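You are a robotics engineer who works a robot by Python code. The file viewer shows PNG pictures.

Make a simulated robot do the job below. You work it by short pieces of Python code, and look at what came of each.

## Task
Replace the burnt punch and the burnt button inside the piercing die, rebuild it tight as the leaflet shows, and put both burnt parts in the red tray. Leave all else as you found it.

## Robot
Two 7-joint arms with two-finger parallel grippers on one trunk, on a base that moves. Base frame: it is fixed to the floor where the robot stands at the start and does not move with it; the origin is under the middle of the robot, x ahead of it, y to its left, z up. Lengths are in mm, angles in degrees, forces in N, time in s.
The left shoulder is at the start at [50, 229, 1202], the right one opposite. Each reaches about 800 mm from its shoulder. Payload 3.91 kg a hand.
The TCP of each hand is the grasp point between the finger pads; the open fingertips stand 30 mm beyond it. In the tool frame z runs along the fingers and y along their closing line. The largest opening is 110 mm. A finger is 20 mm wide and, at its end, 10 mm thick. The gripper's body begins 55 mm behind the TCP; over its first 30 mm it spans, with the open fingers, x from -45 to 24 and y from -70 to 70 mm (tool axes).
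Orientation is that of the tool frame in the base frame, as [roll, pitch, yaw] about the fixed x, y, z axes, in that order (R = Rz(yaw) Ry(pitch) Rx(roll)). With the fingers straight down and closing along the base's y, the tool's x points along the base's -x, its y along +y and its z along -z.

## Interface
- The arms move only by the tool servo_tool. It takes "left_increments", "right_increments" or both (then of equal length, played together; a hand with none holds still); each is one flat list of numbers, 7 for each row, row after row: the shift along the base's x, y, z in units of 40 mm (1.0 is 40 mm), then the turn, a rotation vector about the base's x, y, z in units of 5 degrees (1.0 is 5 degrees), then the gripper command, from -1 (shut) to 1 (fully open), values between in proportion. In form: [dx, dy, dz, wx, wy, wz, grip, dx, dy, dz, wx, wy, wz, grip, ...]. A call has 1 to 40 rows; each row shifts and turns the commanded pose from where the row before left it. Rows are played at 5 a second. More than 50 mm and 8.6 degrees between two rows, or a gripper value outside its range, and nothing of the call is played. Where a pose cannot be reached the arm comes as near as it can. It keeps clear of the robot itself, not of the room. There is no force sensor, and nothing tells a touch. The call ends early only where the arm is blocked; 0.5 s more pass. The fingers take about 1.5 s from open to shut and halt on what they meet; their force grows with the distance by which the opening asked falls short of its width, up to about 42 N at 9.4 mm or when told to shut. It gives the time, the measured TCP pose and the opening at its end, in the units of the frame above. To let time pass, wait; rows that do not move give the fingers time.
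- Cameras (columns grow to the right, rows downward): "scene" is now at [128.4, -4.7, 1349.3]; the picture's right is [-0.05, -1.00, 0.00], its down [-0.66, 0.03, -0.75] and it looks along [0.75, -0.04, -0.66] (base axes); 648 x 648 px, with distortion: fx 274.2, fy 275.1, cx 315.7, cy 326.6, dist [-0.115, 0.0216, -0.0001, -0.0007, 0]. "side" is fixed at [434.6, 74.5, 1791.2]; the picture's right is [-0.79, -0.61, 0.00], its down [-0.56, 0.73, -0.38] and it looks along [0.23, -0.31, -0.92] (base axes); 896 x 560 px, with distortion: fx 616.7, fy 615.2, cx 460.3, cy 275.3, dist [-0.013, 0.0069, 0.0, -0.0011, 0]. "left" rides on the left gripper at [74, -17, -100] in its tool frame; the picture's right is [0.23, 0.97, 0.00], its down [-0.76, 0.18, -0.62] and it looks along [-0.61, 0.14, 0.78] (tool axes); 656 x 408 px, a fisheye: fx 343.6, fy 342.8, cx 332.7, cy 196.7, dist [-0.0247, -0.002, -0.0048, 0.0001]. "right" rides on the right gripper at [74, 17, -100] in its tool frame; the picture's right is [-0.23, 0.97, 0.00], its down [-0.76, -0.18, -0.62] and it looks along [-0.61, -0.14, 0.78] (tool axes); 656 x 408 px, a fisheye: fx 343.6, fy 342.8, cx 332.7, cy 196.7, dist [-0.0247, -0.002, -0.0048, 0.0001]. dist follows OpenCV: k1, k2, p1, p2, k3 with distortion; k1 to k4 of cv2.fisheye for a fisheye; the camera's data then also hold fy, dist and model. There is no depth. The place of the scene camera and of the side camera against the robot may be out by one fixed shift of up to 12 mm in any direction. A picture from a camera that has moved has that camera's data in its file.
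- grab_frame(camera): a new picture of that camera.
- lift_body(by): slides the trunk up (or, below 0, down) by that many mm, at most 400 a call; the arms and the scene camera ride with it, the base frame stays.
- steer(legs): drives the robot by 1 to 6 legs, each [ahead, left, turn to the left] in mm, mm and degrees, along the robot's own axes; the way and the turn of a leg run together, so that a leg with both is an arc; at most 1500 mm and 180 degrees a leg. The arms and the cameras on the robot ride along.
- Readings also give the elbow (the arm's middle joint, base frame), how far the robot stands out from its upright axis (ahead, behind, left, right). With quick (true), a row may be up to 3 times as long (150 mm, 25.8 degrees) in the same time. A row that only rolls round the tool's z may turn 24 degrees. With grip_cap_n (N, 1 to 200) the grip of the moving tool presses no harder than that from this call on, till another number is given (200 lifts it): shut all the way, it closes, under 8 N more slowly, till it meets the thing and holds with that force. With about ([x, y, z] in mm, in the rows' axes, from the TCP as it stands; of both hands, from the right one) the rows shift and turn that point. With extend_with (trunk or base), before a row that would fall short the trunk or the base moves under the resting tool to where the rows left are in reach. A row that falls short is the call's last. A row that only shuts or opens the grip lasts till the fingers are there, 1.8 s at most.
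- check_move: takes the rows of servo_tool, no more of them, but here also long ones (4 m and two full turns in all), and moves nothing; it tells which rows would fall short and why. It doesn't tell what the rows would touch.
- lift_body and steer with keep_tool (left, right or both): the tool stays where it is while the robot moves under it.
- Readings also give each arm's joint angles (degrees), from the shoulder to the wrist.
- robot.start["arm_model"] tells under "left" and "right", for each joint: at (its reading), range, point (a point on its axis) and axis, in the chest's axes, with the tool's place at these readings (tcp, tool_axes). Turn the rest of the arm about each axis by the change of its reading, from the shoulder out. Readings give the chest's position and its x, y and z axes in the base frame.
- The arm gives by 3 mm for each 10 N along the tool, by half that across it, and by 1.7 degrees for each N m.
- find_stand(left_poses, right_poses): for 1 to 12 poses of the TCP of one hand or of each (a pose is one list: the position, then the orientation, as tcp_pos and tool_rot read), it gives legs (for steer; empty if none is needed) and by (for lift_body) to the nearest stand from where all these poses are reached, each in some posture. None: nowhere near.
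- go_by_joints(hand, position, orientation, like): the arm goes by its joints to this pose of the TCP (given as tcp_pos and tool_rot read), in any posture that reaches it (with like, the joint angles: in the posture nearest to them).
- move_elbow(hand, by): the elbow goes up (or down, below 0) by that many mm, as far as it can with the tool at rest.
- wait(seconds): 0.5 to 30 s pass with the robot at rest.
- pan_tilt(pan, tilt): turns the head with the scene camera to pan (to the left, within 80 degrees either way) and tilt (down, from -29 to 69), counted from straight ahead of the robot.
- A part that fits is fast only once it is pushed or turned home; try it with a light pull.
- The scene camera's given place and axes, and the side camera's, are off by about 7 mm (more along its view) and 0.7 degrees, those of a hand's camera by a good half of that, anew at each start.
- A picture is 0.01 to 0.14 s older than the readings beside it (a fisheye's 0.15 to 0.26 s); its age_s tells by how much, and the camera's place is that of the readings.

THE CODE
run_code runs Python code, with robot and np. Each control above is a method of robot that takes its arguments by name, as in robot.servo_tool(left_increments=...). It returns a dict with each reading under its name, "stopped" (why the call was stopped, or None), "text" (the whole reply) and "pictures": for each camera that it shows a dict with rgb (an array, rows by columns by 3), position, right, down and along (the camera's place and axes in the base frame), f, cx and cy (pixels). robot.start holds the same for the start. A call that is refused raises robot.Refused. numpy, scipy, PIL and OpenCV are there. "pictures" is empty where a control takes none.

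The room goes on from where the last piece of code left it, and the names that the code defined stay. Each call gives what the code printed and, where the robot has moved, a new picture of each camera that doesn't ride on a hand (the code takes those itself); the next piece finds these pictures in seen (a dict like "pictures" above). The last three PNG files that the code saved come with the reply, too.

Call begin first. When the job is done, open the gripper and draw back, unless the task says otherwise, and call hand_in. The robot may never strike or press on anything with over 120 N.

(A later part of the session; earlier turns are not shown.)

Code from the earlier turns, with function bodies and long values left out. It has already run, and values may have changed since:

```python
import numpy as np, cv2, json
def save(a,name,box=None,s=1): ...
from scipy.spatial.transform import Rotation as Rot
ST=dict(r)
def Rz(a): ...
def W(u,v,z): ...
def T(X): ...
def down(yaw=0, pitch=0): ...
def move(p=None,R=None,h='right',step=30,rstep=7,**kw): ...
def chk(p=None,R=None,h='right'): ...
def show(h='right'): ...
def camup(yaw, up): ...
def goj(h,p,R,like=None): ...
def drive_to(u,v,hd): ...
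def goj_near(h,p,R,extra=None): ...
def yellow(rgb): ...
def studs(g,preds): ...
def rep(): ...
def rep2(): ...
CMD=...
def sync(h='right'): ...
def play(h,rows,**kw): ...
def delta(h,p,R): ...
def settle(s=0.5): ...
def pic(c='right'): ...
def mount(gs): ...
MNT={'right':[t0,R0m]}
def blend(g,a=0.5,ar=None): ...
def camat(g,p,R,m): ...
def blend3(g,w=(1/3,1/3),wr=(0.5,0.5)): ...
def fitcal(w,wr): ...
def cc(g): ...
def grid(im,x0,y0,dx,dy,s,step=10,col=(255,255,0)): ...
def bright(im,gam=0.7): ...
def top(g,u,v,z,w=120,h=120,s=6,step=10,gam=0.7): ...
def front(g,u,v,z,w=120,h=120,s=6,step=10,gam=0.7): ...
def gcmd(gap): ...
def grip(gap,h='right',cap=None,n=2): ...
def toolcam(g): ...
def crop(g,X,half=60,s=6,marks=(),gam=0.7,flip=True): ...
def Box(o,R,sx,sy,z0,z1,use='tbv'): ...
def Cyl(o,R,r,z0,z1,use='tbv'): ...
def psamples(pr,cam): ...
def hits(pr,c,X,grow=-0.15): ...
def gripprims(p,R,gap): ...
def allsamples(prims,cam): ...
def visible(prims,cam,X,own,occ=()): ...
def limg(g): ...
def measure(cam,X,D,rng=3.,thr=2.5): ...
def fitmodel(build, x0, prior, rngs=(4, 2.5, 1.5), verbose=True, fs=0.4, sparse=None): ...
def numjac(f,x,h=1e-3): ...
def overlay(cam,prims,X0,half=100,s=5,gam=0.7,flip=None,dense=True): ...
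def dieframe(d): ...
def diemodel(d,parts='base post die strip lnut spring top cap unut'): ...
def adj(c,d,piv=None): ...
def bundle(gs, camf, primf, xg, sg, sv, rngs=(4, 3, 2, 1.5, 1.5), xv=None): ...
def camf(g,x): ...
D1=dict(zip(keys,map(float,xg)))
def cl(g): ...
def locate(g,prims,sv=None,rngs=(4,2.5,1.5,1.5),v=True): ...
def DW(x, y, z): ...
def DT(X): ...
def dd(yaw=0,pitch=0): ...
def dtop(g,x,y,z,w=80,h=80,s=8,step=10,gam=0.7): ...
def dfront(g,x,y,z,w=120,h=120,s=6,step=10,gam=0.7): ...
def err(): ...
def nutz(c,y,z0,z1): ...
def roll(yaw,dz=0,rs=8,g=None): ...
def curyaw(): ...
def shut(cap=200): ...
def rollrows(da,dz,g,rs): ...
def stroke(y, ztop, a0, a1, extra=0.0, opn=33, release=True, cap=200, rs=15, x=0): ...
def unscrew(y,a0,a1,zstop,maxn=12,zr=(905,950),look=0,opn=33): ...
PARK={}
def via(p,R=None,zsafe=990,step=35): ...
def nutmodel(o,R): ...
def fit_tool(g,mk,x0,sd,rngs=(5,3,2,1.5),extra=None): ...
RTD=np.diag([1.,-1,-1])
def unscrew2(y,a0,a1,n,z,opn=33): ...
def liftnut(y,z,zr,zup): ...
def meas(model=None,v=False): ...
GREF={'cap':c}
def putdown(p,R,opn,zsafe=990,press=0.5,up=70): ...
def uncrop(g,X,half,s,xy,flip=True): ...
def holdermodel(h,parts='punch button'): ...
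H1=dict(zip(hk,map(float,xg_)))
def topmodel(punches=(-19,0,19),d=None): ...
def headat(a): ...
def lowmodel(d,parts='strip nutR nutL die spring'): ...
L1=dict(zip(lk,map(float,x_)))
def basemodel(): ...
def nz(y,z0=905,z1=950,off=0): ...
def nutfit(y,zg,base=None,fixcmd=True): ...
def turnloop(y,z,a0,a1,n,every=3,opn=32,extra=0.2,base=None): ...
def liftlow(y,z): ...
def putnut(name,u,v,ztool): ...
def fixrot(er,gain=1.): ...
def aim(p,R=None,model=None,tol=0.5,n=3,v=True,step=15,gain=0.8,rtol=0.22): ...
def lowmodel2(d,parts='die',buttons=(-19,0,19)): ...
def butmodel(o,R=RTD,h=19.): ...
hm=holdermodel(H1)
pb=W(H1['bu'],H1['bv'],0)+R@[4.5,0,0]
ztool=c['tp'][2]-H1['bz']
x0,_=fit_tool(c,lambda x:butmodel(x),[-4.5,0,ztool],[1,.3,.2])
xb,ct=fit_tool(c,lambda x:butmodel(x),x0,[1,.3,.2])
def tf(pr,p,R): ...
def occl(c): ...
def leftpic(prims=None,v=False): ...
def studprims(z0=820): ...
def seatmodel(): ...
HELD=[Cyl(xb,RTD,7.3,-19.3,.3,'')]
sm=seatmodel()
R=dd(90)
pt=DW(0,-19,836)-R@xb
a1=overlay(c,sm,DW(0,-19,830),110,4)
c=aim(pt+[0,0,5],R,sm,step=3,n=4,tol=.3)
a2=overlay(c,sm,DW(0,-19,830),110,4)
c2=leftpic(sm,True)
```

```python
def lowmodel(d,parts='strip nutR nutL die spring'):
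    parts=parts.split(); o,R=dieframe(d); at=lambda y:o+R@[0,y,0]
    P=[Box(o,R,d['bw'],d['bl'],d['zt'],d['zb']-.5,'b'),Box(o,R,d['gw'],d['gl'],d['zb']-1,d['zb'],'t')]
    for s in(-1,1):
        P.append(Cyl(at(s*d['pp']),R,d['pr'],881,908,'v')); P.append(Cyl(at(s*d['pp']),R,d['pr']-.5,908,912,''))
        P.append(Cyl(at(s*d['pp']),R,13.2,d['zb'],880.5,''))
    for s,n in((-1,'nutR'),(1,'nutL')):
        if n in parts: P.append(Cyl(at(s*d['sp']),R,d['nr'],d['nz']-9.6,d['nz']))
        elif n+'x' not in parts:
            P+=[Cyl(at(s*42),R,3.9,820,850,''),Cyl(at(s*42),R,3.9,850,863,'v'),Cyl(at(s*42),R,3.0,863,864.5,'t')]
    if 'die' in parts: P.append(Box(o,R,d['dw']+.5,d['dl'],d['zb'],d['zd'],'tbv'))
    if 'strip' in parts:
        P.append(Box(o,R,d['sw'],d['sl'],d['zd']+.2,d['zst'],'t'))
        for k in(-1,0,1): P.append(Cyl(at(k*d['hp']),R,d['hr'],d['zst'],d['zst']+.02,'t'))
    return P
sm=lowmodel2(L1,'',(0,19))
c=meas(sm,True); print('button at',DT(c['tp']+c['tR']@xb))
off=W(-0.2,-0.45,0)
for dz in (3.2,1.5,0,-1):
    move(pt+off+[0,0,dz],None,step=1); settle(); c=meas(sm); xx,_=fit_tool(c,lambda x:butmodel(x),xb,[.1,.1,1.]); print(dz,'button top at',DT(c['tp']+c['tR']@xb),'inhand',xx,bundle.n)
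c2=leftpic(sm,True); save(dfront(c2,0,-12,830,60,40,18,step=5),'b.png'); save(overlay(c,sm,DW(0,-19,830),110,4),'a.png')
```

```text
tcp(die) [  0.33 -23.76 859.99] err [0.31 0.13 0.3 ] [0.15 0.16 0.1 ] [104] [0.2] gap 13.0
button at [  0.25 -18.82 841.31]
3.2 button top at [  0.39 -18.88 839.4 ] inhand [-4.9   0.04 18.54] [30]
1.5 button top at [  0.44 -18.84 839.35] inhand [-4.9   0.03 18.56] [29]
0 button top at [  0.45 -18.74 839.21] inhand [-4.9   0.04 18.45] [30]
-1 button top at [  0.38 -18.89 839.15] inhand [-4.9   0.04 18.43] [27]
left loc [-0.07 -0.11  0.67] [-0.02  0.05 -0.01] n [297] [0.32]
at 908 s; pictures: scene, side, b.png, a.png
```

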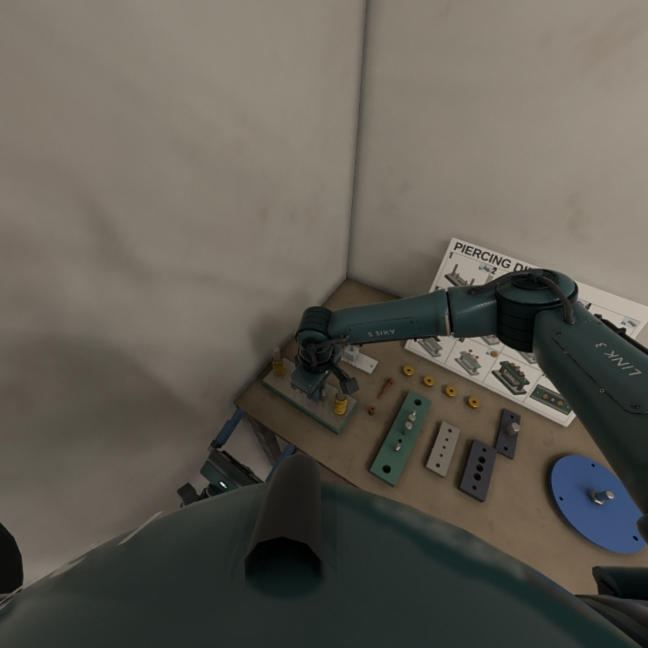

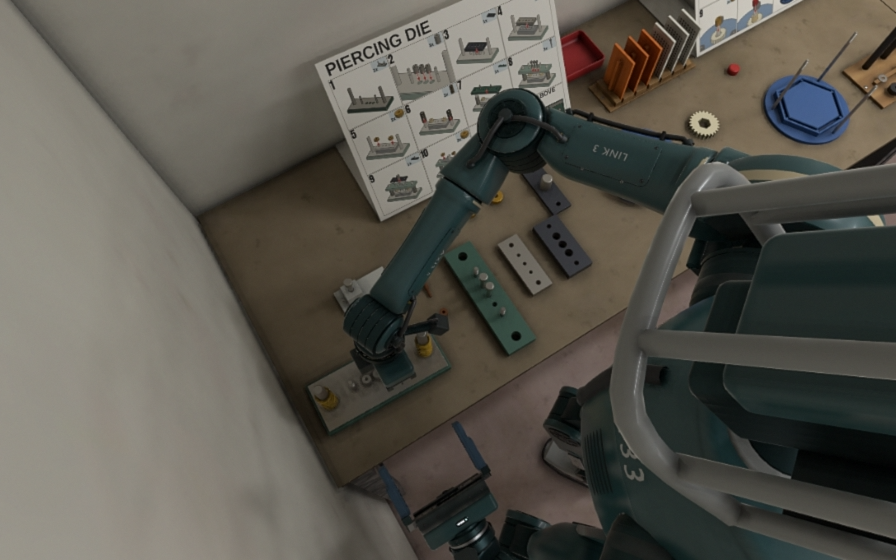

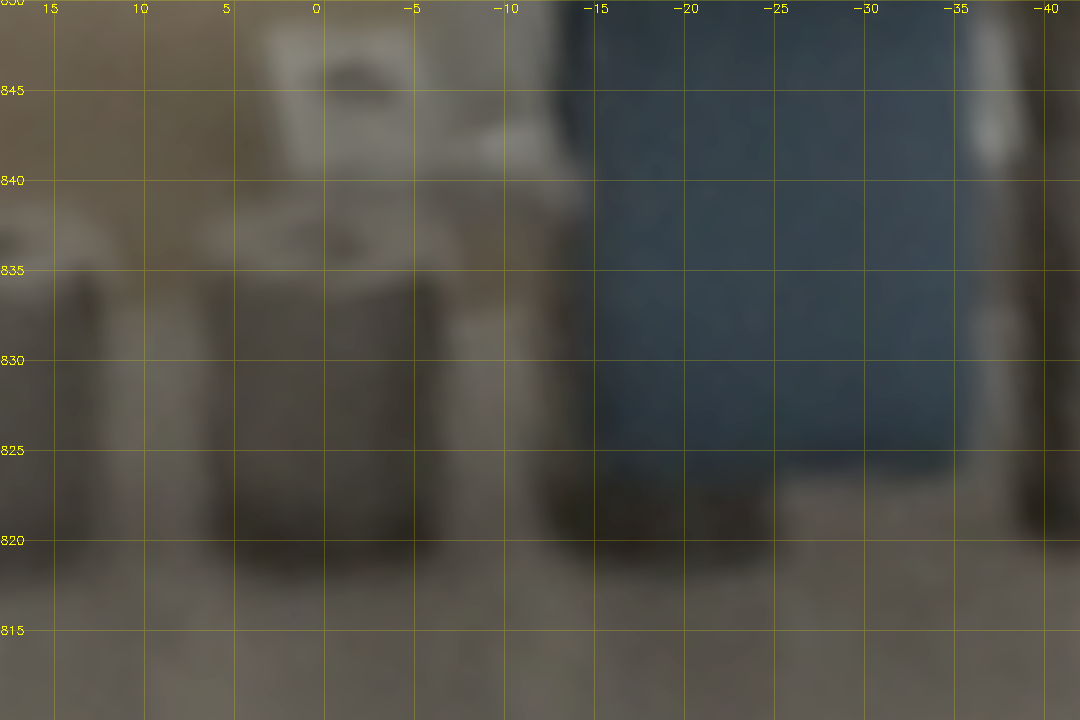

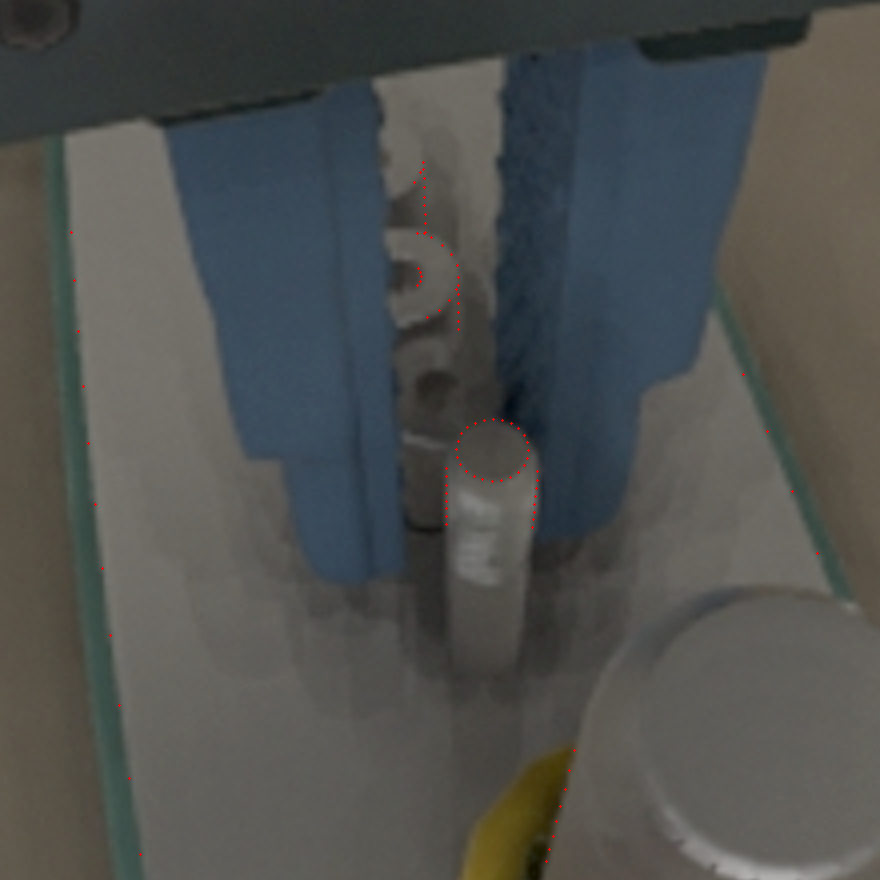

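```python
def where(model,xp):
    settle(0.5); c=meas(model); return DT(c['tp']+c['tR']@xp)
def dW(x,y,z=0): return dieframe(D1)[1]@np.array([x,y,z],float)
base_=pt+off
for k in range(1,9):
    move(base_+dW(-0.2*k,-0.15*k,1.9),None,step=1); w=where(sm,xb); print(k,w)
    if w[2]<838.7: print('dropped in'); break
```

```text
1 [ -0.54 -19.41 838.14]
dropped in
at 909 s; pictures: scene, side
```

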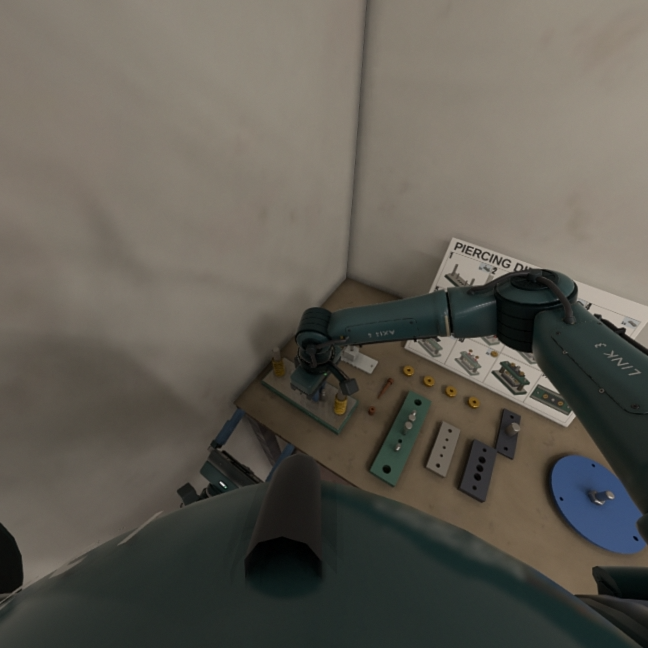

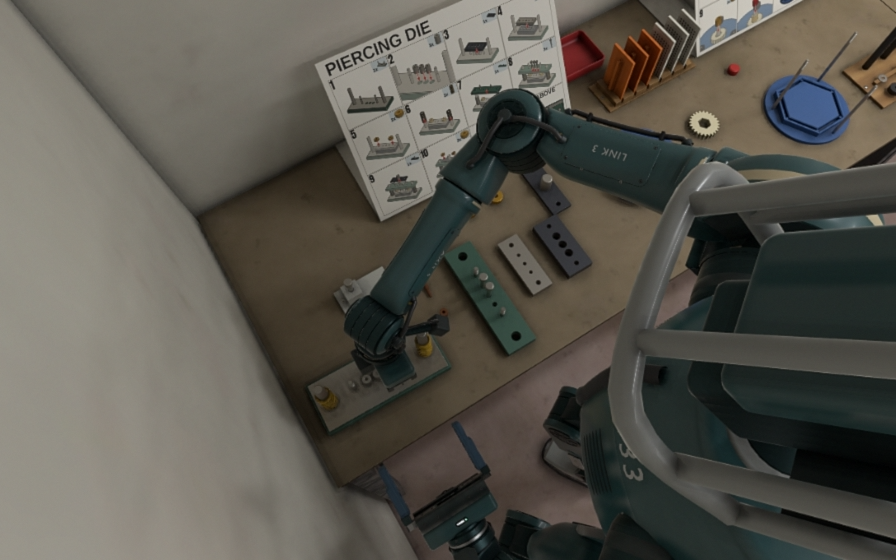

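```python
for dz in (0.5,-0.7,-2):
    move(base_+dW(0,0,dz),None,step=1); print(dz,where(sm,xb))
move(base_+dW(0,0,0),None,step=1); grip(22); settle(); HELD=[]
move(DW(0,-23.5,930),None,step=10); grip(60); move(DW(-5,-10,925),dd(10)); settle()
def fitbuttons(cs):
    o,R=dieframe(L1)
    def mk(x): 
        P=lowmodel(L1,'')
        for i in range(3): P+=butmodel(o+R@x[3*i:3*i+3],R,x[3*i+2]-820)
        return P
    x,xv=bundle(cs,lambda g,x:g,lambda x,i:mk(x),[0,-19,836,0,0,836,0,19,836],[2]*9,[[.5,.5,.5,.1,.1,.1]]*len(cs),(3,2,1.5,1.5)); return x.reshape(3,3),xv,mk(x)
cs=[meas(lowmodel2(L1,''))]; move(DW(-5,-10,925),dd(85)); settle(); cs.append(meas(lowmodel2(L1,''))); cs.append(leftpic(lowmodel2(L1,'')))
x,xv,m=fitbuttons(cs); print(x)
save(dtop(cs[0],0,-5,836,80,50,14),'a.png'); save(dfront(cs[2],0,0,830,80,40,14,step=5),'b.png')
```

```text
0.5 [  0.13 -19.14 836.86]
-0.7 [  0.29 -19.2  836.36]
-2 [  0.29 -19.15 836.29]
[[  0.4  -18.84 836.16]
 [  0.02  -0.16 836.18]
 [  0.07  18.83 836.05]]
at 924 s; pictures: scene, side, a.png, b.png
```

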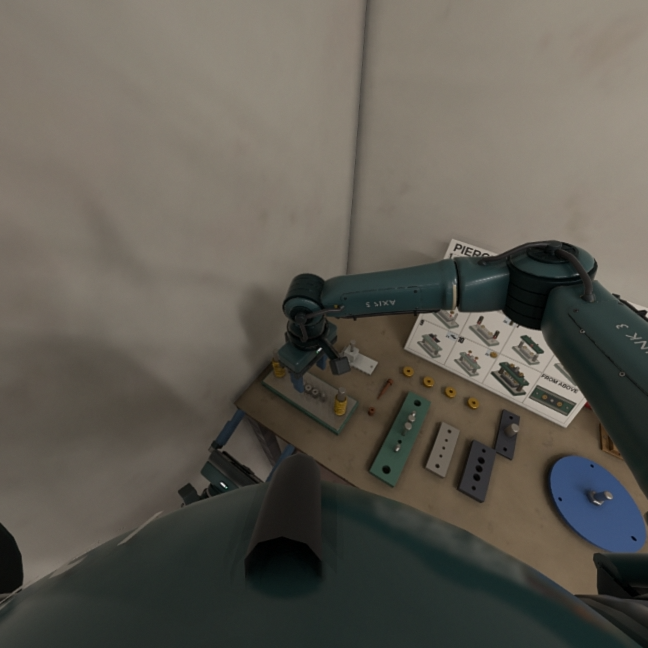

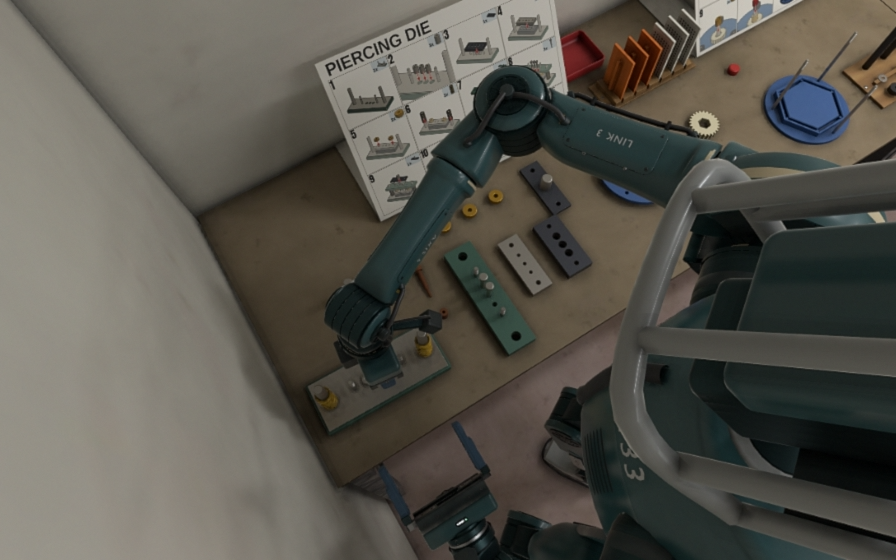

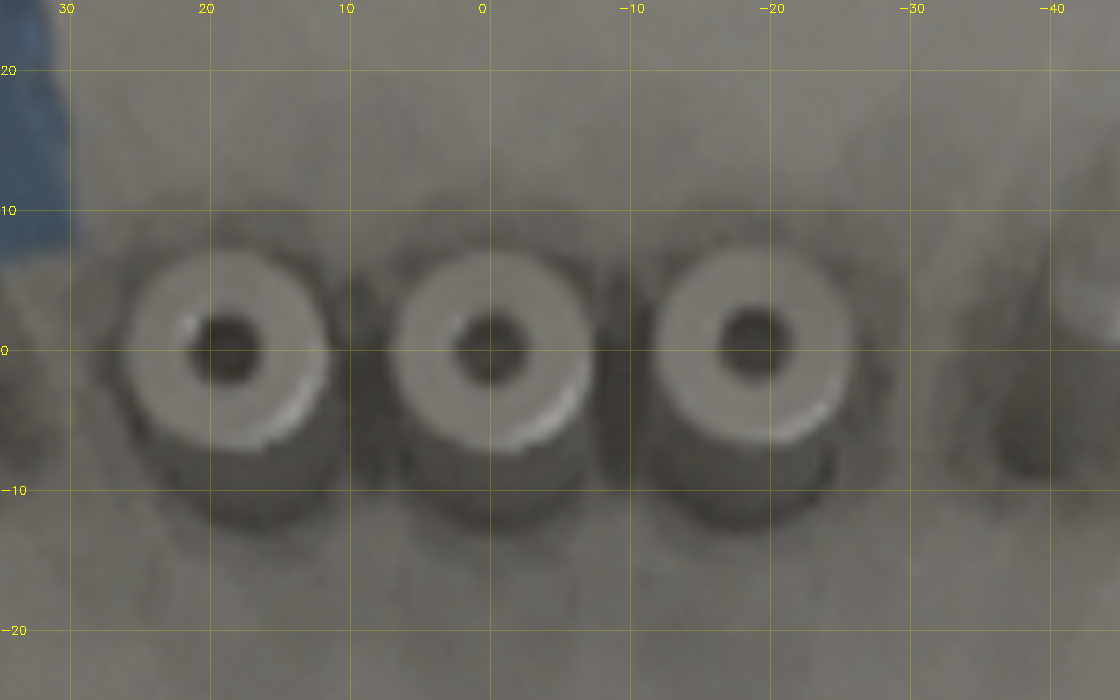

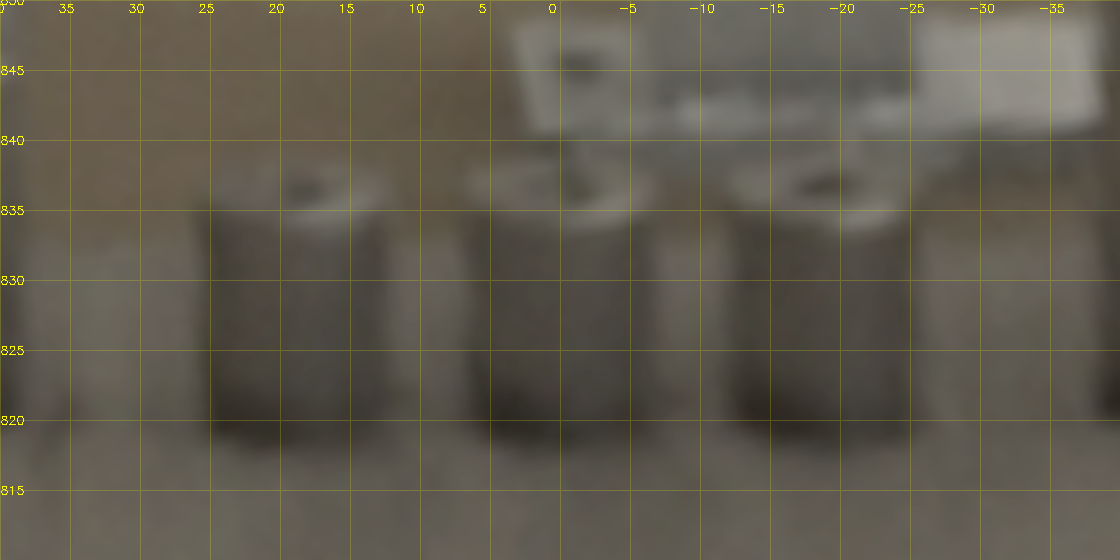

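```python
bm=lowmodel2(L1,''); grip(24); move(DW(0,-20.5,900),dd(90)); aim(DW(0,-20.5,875),dd(90),bm)
for k in range(8):
    move(DW(0,-20.5,858+(k%2)*1.5),None,step=4); settle(); c=meas(bm); w=DT(c['tp']+c['tR']@[0,0,25]); print(w)
    if abs(w[0])<0.15: break
    CMD['right'][0]=CMD['right'][0]+0.6*dW(w[0],0,0)
print(shut(5)); settle(); c=meas(bm,True); grip(22); settle()
move(DW(0,-20.5,925),None,step=10); grip(60); move(DW(-5,-10,925),dd(85)); settle(); cs=[meas(bm)]
move(DW(-5,-10,925),dd(10)); settle(); cs+= [meas(bm),leftpic(bm)]
x,xv,m=fitbuttons(cs); print(x); BUT=x
```

```text
aim 1 tcp(die) [  0.23 -20.04 875.25] err [0.24 0.45 0.25] [ 0.    0.14 -0.04]
[ -0.13 -20.01 832.7 ]
13.2
tcp(die) [  0.17 -19.91 857.81] err [ 0.18  0.58 -0.19] [-0.07  0.11 -0.05] [140] [0.44] gap 13.2
[[  0.11 -18.88 836.26]
 [  0.08  -0.16 836.13]
 [  0.01  18.82 836.1 ]]
at 941 s; pictures: scene, side
```

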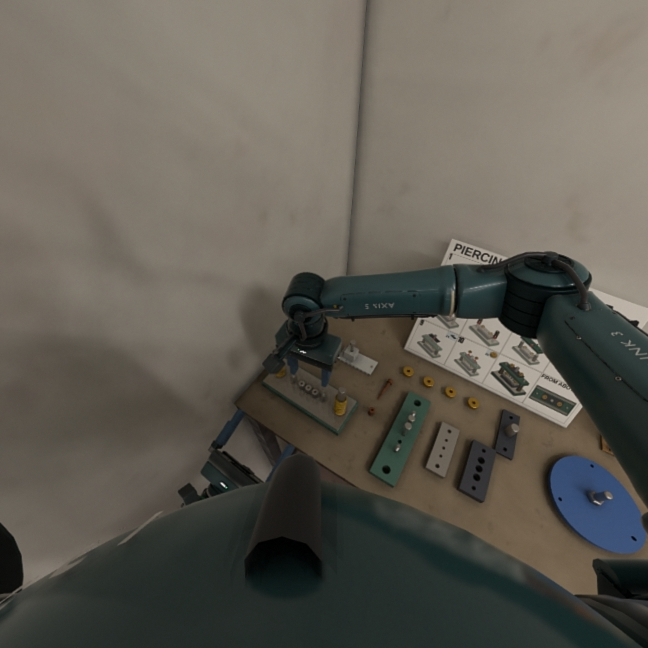

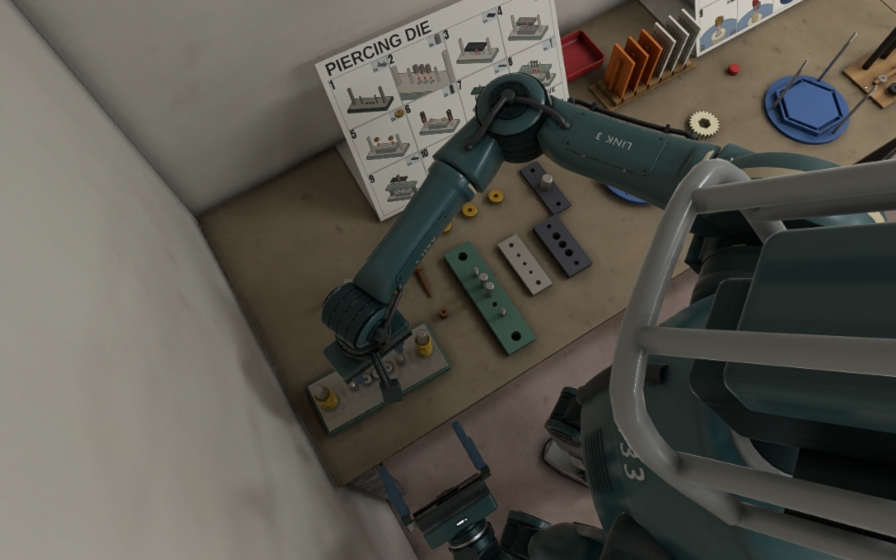

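```python
RP=dd(90).T@dieframe(D1)[1]
PL={'die':dict(w=49.8,l=111.8,t=16.,holes=[(-42,4.4),(-19,7.35),(0,7.35),(19,7.35),(42,4.4)]),
    'strip':dict(w=40.,l=112.,t=10.,holes=[(-42,4.4),(-19,3.05),(0,3.05),(19,3.05),(42,4.4)]),
    'cap':dict(w=39.8,l=111.6,t=7.6,holes=[(-42,4.5),(42,4.5)]),
    'top':dict(w=53.6,l=209.6,t=16.,holes=[(-85,8.5),(-19,4.35),(85,8.5)])}
def platemodel(name,o,R):
    d=PL[name]; P=[Box(o,R,d['w'],d['l'],-d['t'],0,'t')]
    for y,r in d['holes']: P.append(Cyl(o+R@[0,y,0],R,r,0,.02,'t'))
    if name=='cap': P.append(Cyl(o,R,10.1,0,30,'v'))
    if name=='top':
        for y in(-42,42): P+=[Cyl(o+R@[0,y,0],R,3.9,0,15,''),Cyl(o+R@[0,y,0],R,3.9,15,30,'v'),Cyl(o+R@[0,y,0],R,3.0,30,31.6,'t')]
    return P
def ppose(x): return np.array(x[:3]),Rot.from_rotvec(x[3:6],degrees=True).as_matrix()@RP
def fitplate(name,g,x0,sd=(2,2,2,.3,.3,.8),rngs=(6,4,2.5,1.5,1.5),extra=None):
    mk=lambda x:platemodel(name,*ppose(x))+(extra(*ppose(x)) if extra else [])
    x,c=fit_tool(g,mk,x0,sd,rngs); fitplate.c=c; fitplate.m=mk(x); return x
for k,n,z in [('dieg','die',18.2),('diepark','die',18.2),('stripg','strip',21.5),('strippark','strip',21.),('capg','cap',23.1),('topg','top',15.5)]:
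    x=fitplate(n,GREF[k],[0,0,z,0,0,0],sd=(1,.5,.3,.2,.2,.4)); print(k,x,bundle.med,bundle.n)
def servo_part(fit,want,tol=0.4,n=4,step=8):
    # fit()->6-vector pose of the part in the tool frame; moves until it equals want (x,y,z,yaw)
    for k in range(n):
        settle(); x=fit(); d=x[:3]-want[:3]; dy=x[5] if len(x)>3 else 0
        print('  part in tool',x,bundle.med)
        if np.abs(d).max()<tol and abs(dy)<0.3 or k==n-1: break
        p,R=CMD['right']; move(p+R@d*0.9,R@Rz(dy*0.9),step=step)
    return x
def grabplate(name,ztop,opn,extra=None,hi=25):
    p,R=PARK[name]; grip(opn); move(p+[0,0,max(hi+30,60)],R,step=30)
    es=[]
    for dz in (hi+8,hi): move(p+[0,0,dz],R); settle(); c=meas(); es.append(meas.e)
    CMD['right'][0]=CMD['right'][0]+np.mean(es,0)
    if np.abs(meas.er).max()>0.2: fixrot(meas.er,.7)
    move(p+[0,0,hi],R)
    x=servo_part(lambda:fitplate(name,pic(),[0,0,ztop+hi,0,0,0],sd=(2,2,1,.15,.15,.8),extra=extra),np.array([0,0,ztop+hi]),tol=.7,n=3)
    move(CMD['right'][0]-[0,0,x[2]-ztop-1.0],None,step=5)
    x=servo_part(lambda:fitplate(name,pic(),[0,0,ztop+.5,0,0,0],sd=(2,2,1,.15,.15,.8),extra=extra),np.array([0,0,ztop]),tol=.5,n=4,step=2)
    return x
move(DW(-5,-10,965),None); move(W(690,30,965),down(10)); move(W(700,-100,935),down(0))
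x=grabplate('die',18.2,62)
save(overlay(fitplate.c,fitplate.m,np.array([10,0,20.]),140,3),'a.png')
```

```text
dieg [ 0.59 -0.02 18.28 -0.02 -0.07  0.03] [0.19] [139]
diepark [ 0.6   0.07 18.02 -0.   -0.01  0.09] [0.19] [152]
stripg [ 0.37 -0.06 21.29  0.   -0.07 -0.1 ] [0.25] [136]
strippark [ 0.52  0.07 20.84  0.01 -0.01 -0.16] [0.24] [159]
capg [-0.3   0.02 23.13 -0.03 -0.08 -0.02] [0.28] [87]
topg [-0.44  0.03 15.7  -0.07  0.09 -0.1 ] [0.31] [81]
  part in tool [ 0.78  0.04 42.77 -0.01 -0.03  0.21] [0.22]
  part in tool [ 0.18 -0.75 42.78 -0.01 -0.01  0.23] [0.21]
  part in tool [-0.01  0.72 43.72 -0.01  0.01 -0.29] [0.2]
  part in tool [ 0.56  0.24 18.73 -0.02 -0.02 -0.22] [0.19]
  part in tool [-0.02 -0.56 18.77 -0.01 -0.02 -0.28] [0.17]
  part in tool [-0.9  -0.08 17.84 -0.01  0.    0.27] [0.15]
  part in tool [ 0.52  0.17 17.91 -0.01 -0.02  0.24] [0.19]
at 958 s; pictures: scene, side, a.png
```

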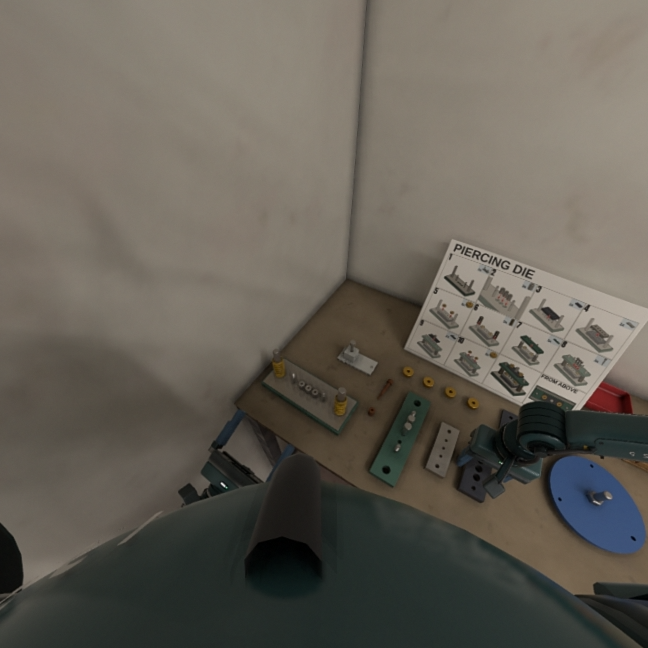

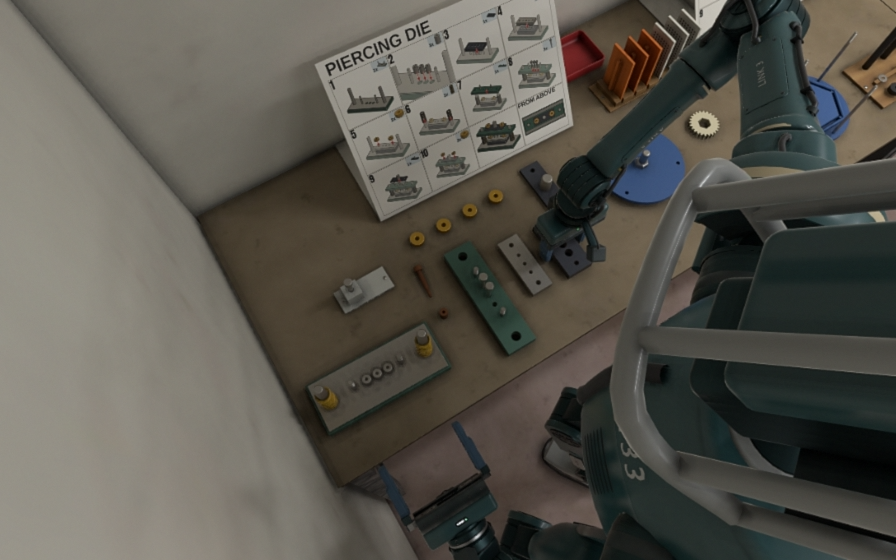

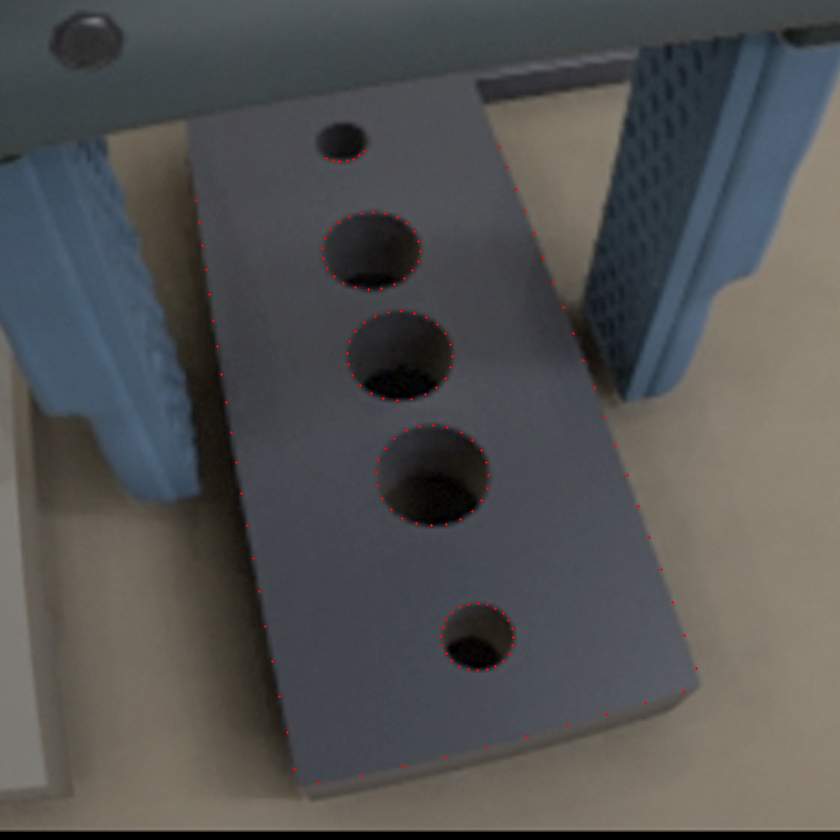

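```python
def heldplate(name,x):
    o,R=ppose(x); d=PL[name]; P=[Box(o,R,d['w'],d['l'],-d['t'],0,'tbv')]
    if name=='strip': P=[Box(o,R,d['w'],d['l'],-10,0,'t'),Box(o+R@[0,43,0],R,d['w'],26,-13,-10,''),Box(o+R@[0,-43,0],R,d['w'],26,-13,-10,''),]
    if name=='cap': P.append(Cyl(o,R,10.1,0,31,''))
    if name=='top':
        for y in(-42,42): P+=[Cyl(o+R@[0,y,0],R,3.9,0,15,''),Cyl(o+R@[0,y,0],R,3.9,15,30,'v')]
    return P
def loc2(static,v=True,holder='punch'):
    settle(0.5); g=pic(); gl=pic('left'); c0=camat(g,*blend3(g,(.38,.38),(.7,.3)),MNT['right']); limg(c0); l0=cl(gl); limg(l0)
    stat=static+holdermodel(H1,holder)
    l0['occ']=gripprims(c0['tp'],c0['tR'],g['gap'])
    def primf(x,i):
        if i==0: return stat
        c=adj(c0,x); return static+[tf(h,c['tp'],c['tR']) for h in HELD]
    x,xv=bundle([c0,l0],lambda g_,x:adj(g_,x) if g_['cam']=='right' else g_,primf,np.zeros(6),[.7,.7,.7,.1,.1,.1],[[1e-3]*6,[.6,.6,.6,.08,.08,.08]],(4,2.5,1.5,1.5))
    c=adj(c0,x); loc2.c=c; loc2.l=adj(l0,xv[1]); loc2.pl=primf(x,1); loc2.ps=stat; loc2.e=c['tp']-g['cp']; loc2.er=Rot.from_matrix(c['tR']@g['cR'].T).as_rotvec(degrees=True)
    o,R=ppose(XH); Rd=dieframe(D1)[1]; w=DT(c['tp']+c['tR']@o); a=Rot.from_matrix(Rd.T@c['tR']@R).as_rotvec(degrees=True)
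    if v: print('part',w,'ang',a,'err',T(loc2.e),'n',bundle.n,bundle.med,'sd',bundle.sd[:3])
    return w,a
def partto(w,static,tol=0.3,atol=0.2,n=5,step=4,gain=0.7,ztol=1.):
    # bring the held part's origin to die-frame point w, square to the die
    o,R=ppose(XH); Rt=dieframe(D1)[1]@R.T; p=DW(*w)-Rt@o
    for k in range(n):
        move(p,Rt,step=step); ww,a=loc2(static); d=ww-np.array(w)
        if np.abs(d[:2]).max()<tol and abs(d[2])<ztol and np.abs(a).max()<atol: break
        if k==n-1: break
        CMD['right'][0]=CMD['right'][0]+gain*loc2.e
        if np.abs(a).max()>=atol: fixrot(loc2.er,0.6)
    return ww,a
def partpose(w):
    o,R=ppose(XH); Rt=dieframe(D1)[1]@R.T; return DW(*w)-Rt@o,Rt
print(shut(200)); p=CMD['right'][0].copy(); move(p+[0,0,10],None,step=3); move(p+[0,0,100],None,step=20); settle()
XH=fitplate('die',pic(),x,sd=(1,.5,.3,.2,.2,.4)); print(XH); HELD=heldplate('die',XH)
move(W(690,30,970),down(20),step=25); move(DW(0,0,970),dd(90),step=25); move(DW(0,0,915),None,step=15); settle()
XH=fitplate('die',pic(),XH,sd=(1,.5,.3,.2,.2,.4)); print(XH); HELD=heldplate('die',XH)
bm=lowmodel2(L1,'')
partto((0,0,884),bm)
save(overlay(loc2.l,loc2.pl,DW(0,0,860),110,5),'a.png'); save(overlay(loc2.c,loc2.ps,DW(0,-10,860),200,2),'b.png')
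```

```text
49.9
[ 0.6   0.03 18.09 -0.02 -0.1  -0.14]
[ 0.55  0.   18.19 -0.02 -0.19 -0.17]
part [  0.62   1.56 884.25] ang [-0.21  0.17  0.3 ] err [0.71 1.61 0.24] n [206, 425] [0.15, 0.38] sd [0.21 0.18 0.13]
part [  0.1   -0.01 883.33] ang [ 0.12 -0.23 -0.24] err [ 0.03 -0.04 -0.67] n [206, 409] [0.16, 0.35] sd [0.22 0.18 0.13]
part [ -0.54   0.49 884.02] ang [-0.25  0.27 -0.15] err [-0.43  0.59  0.02] n [208, 418] [0.18, 0.38] sd [0.21 0.18 0.13]
part [ -0.37   0.6  883.95] ang [-0.05 -0.13  0.3 ] err [-0.4   0.62 -0.05] n [205, 412] [0.18, 0.37] sd [0.21 0.17 0.13]
part [  0.52  -0.27 883.86] ang [-0.02 -0.12 -0.21] err [ 0.47 -0.28 -0.14] n [208, 412] [0.18, 0.35] sd [0.22 0.18 0.13]
at 974 s; pictures: scene, side, a.png, b.png
```

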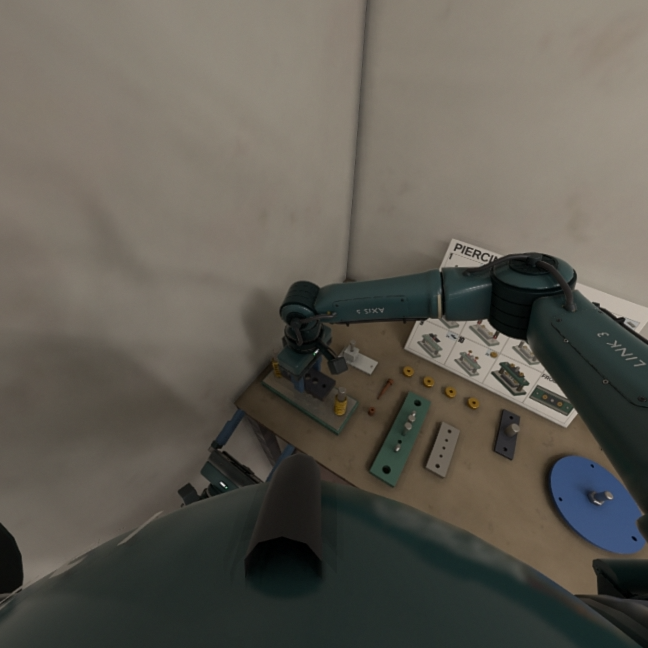

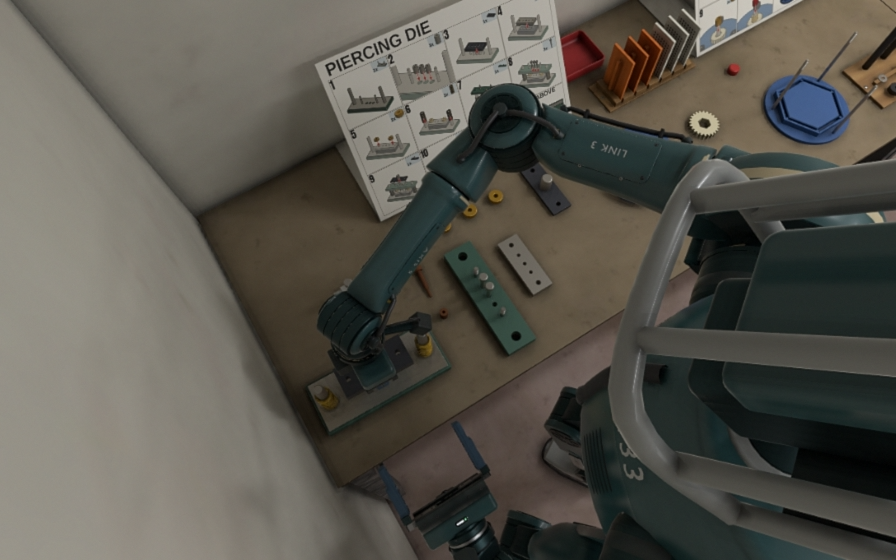

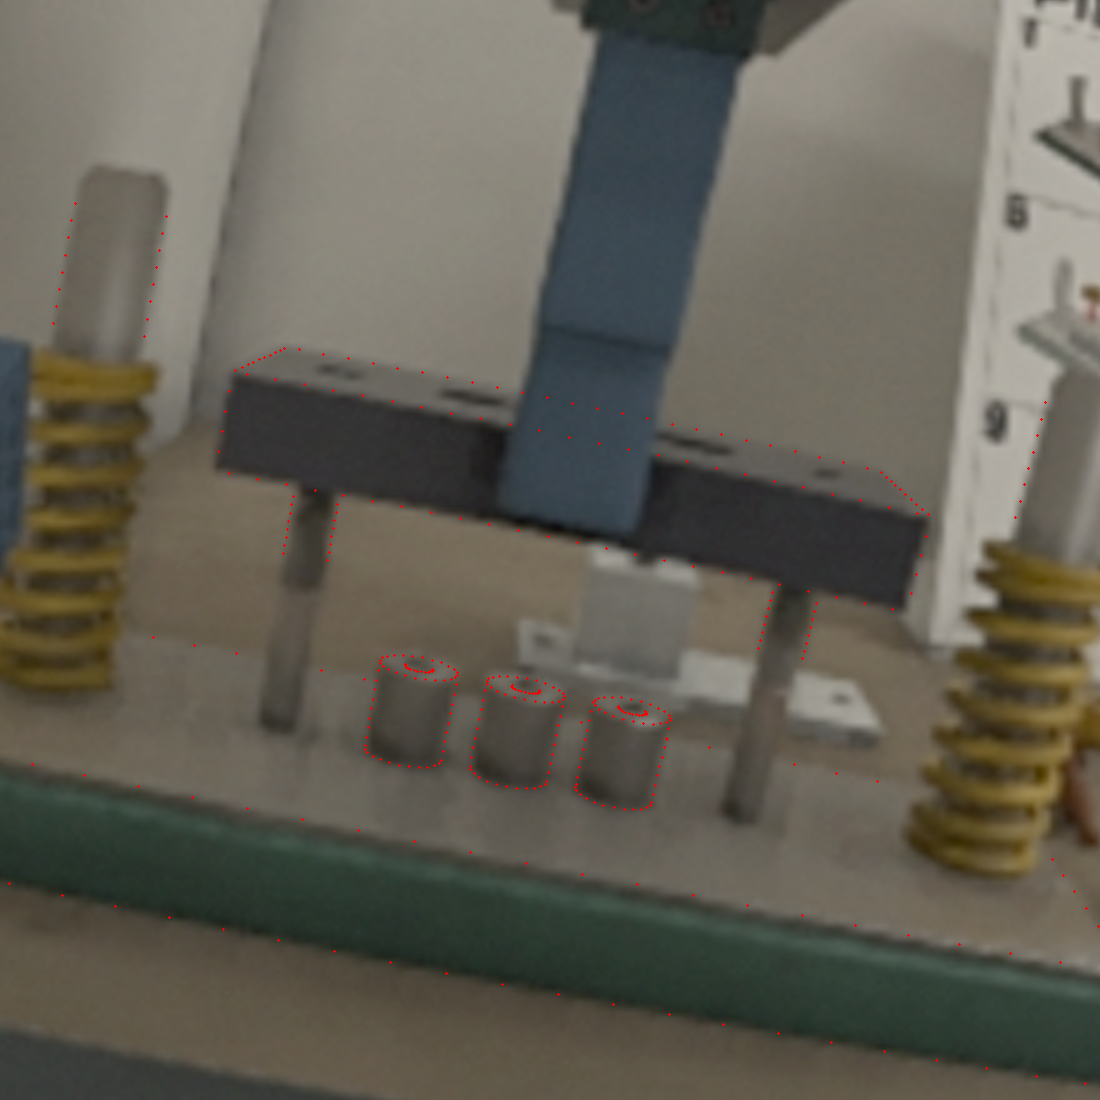

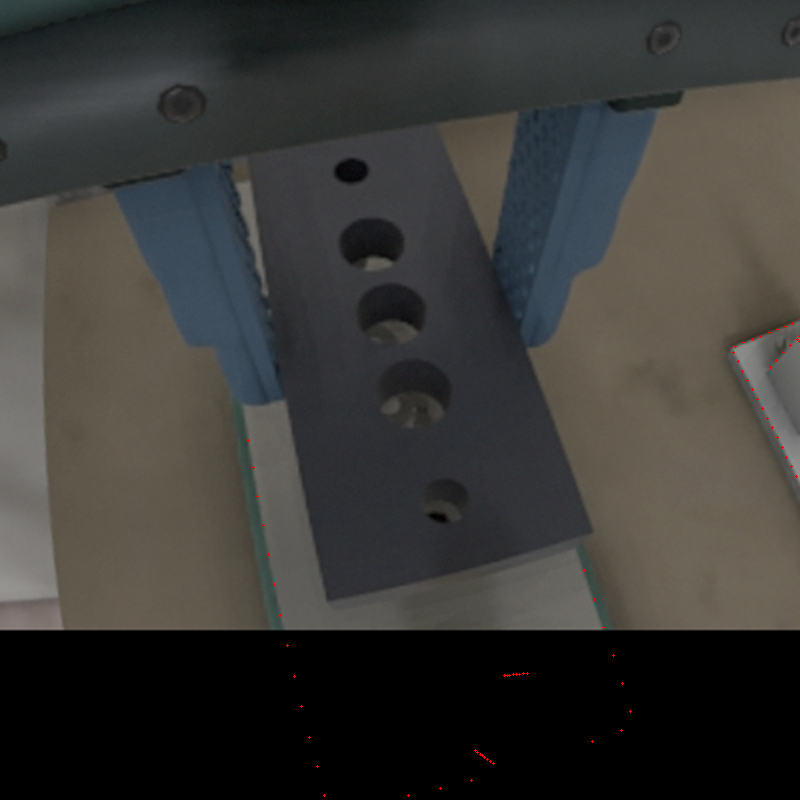

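```python
CMD['right'][0]=CMD['right'][0]+0.3*loc2.e
def lower(zs,static,lag=1.8,step=1.5,xy=(0,0)):
    for z in zs:
        p,Rt=partpose((xy[0],xy[1],z)); move(p,None,step=step); w,a=loc2(static)
        if w[2]-z>lag: print('held up at',w[2].round(2),'commanded',z); return False,w
    return True,w
ok,w=lower([880,877.5,873,864,855,852.5,850,848],bm)
save(overlay(loc2.l,loc2.pl,DW(0,0,850),110,4),'a.png'); save(crop(loc2.c,DW(0,-10,850),150,3),'b.png')
```

```text
part [  0.54  -0.17 880.56] ang [-0.   -0.15 -0.15] err [ 0.49 -0.18  0.56] n [208, 401] [0.17, 0.36] sd [0.22 0.18 0.13]
part [  0.04  -0.53 878.1 ] ang [-0.03 -0.14 -0.14] err [-0.02 -0.52  0.6 ] n [206, 396] [0.15, 0.36] sd [0.22 0.18 0.13]
part [  0.41  -0.25 873.45] ang [-0.02 -0.13 -0.11] err [ 0.36 -0.26  0.45] n [205, 383] [0.17, 0.32] sd [0.21 0.18 0.13]
part [  0.12  -0.33 864.33] ang [-0.03 -0.11 -0.13] err [ 0.07 -0.33  0.33] n [216, 425] [0.19, 0.4] sd [0.19 0.17 0.13]
part [ -0.13  -0.98 855.17] ang [-0.02 -0.08 -0.17] err [-0.18 -0.97  0.17] n [238, 309] [0.18, 0.35] sd [0.11 0.1  0.13]
part [  0.04  -0.93 852.87] ang [-0.04 -0.09 -0.17] err [-0.01 -0.92  0.37] n [247, 312] [0.19, 0.36] sd [0.11 0.09 0.12]
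part [  0.01  -0.74 852.1 ] ang [-0.03 -0.15 -0.14] err [-0.05 -0.73  2.1 ] n [247, 311] [0.22, 0.37] sd [0.1  0.08 0.13]
held up at 852.1 commanded 850
at 985 s; pictures: scene, side, a.png, b.png
```

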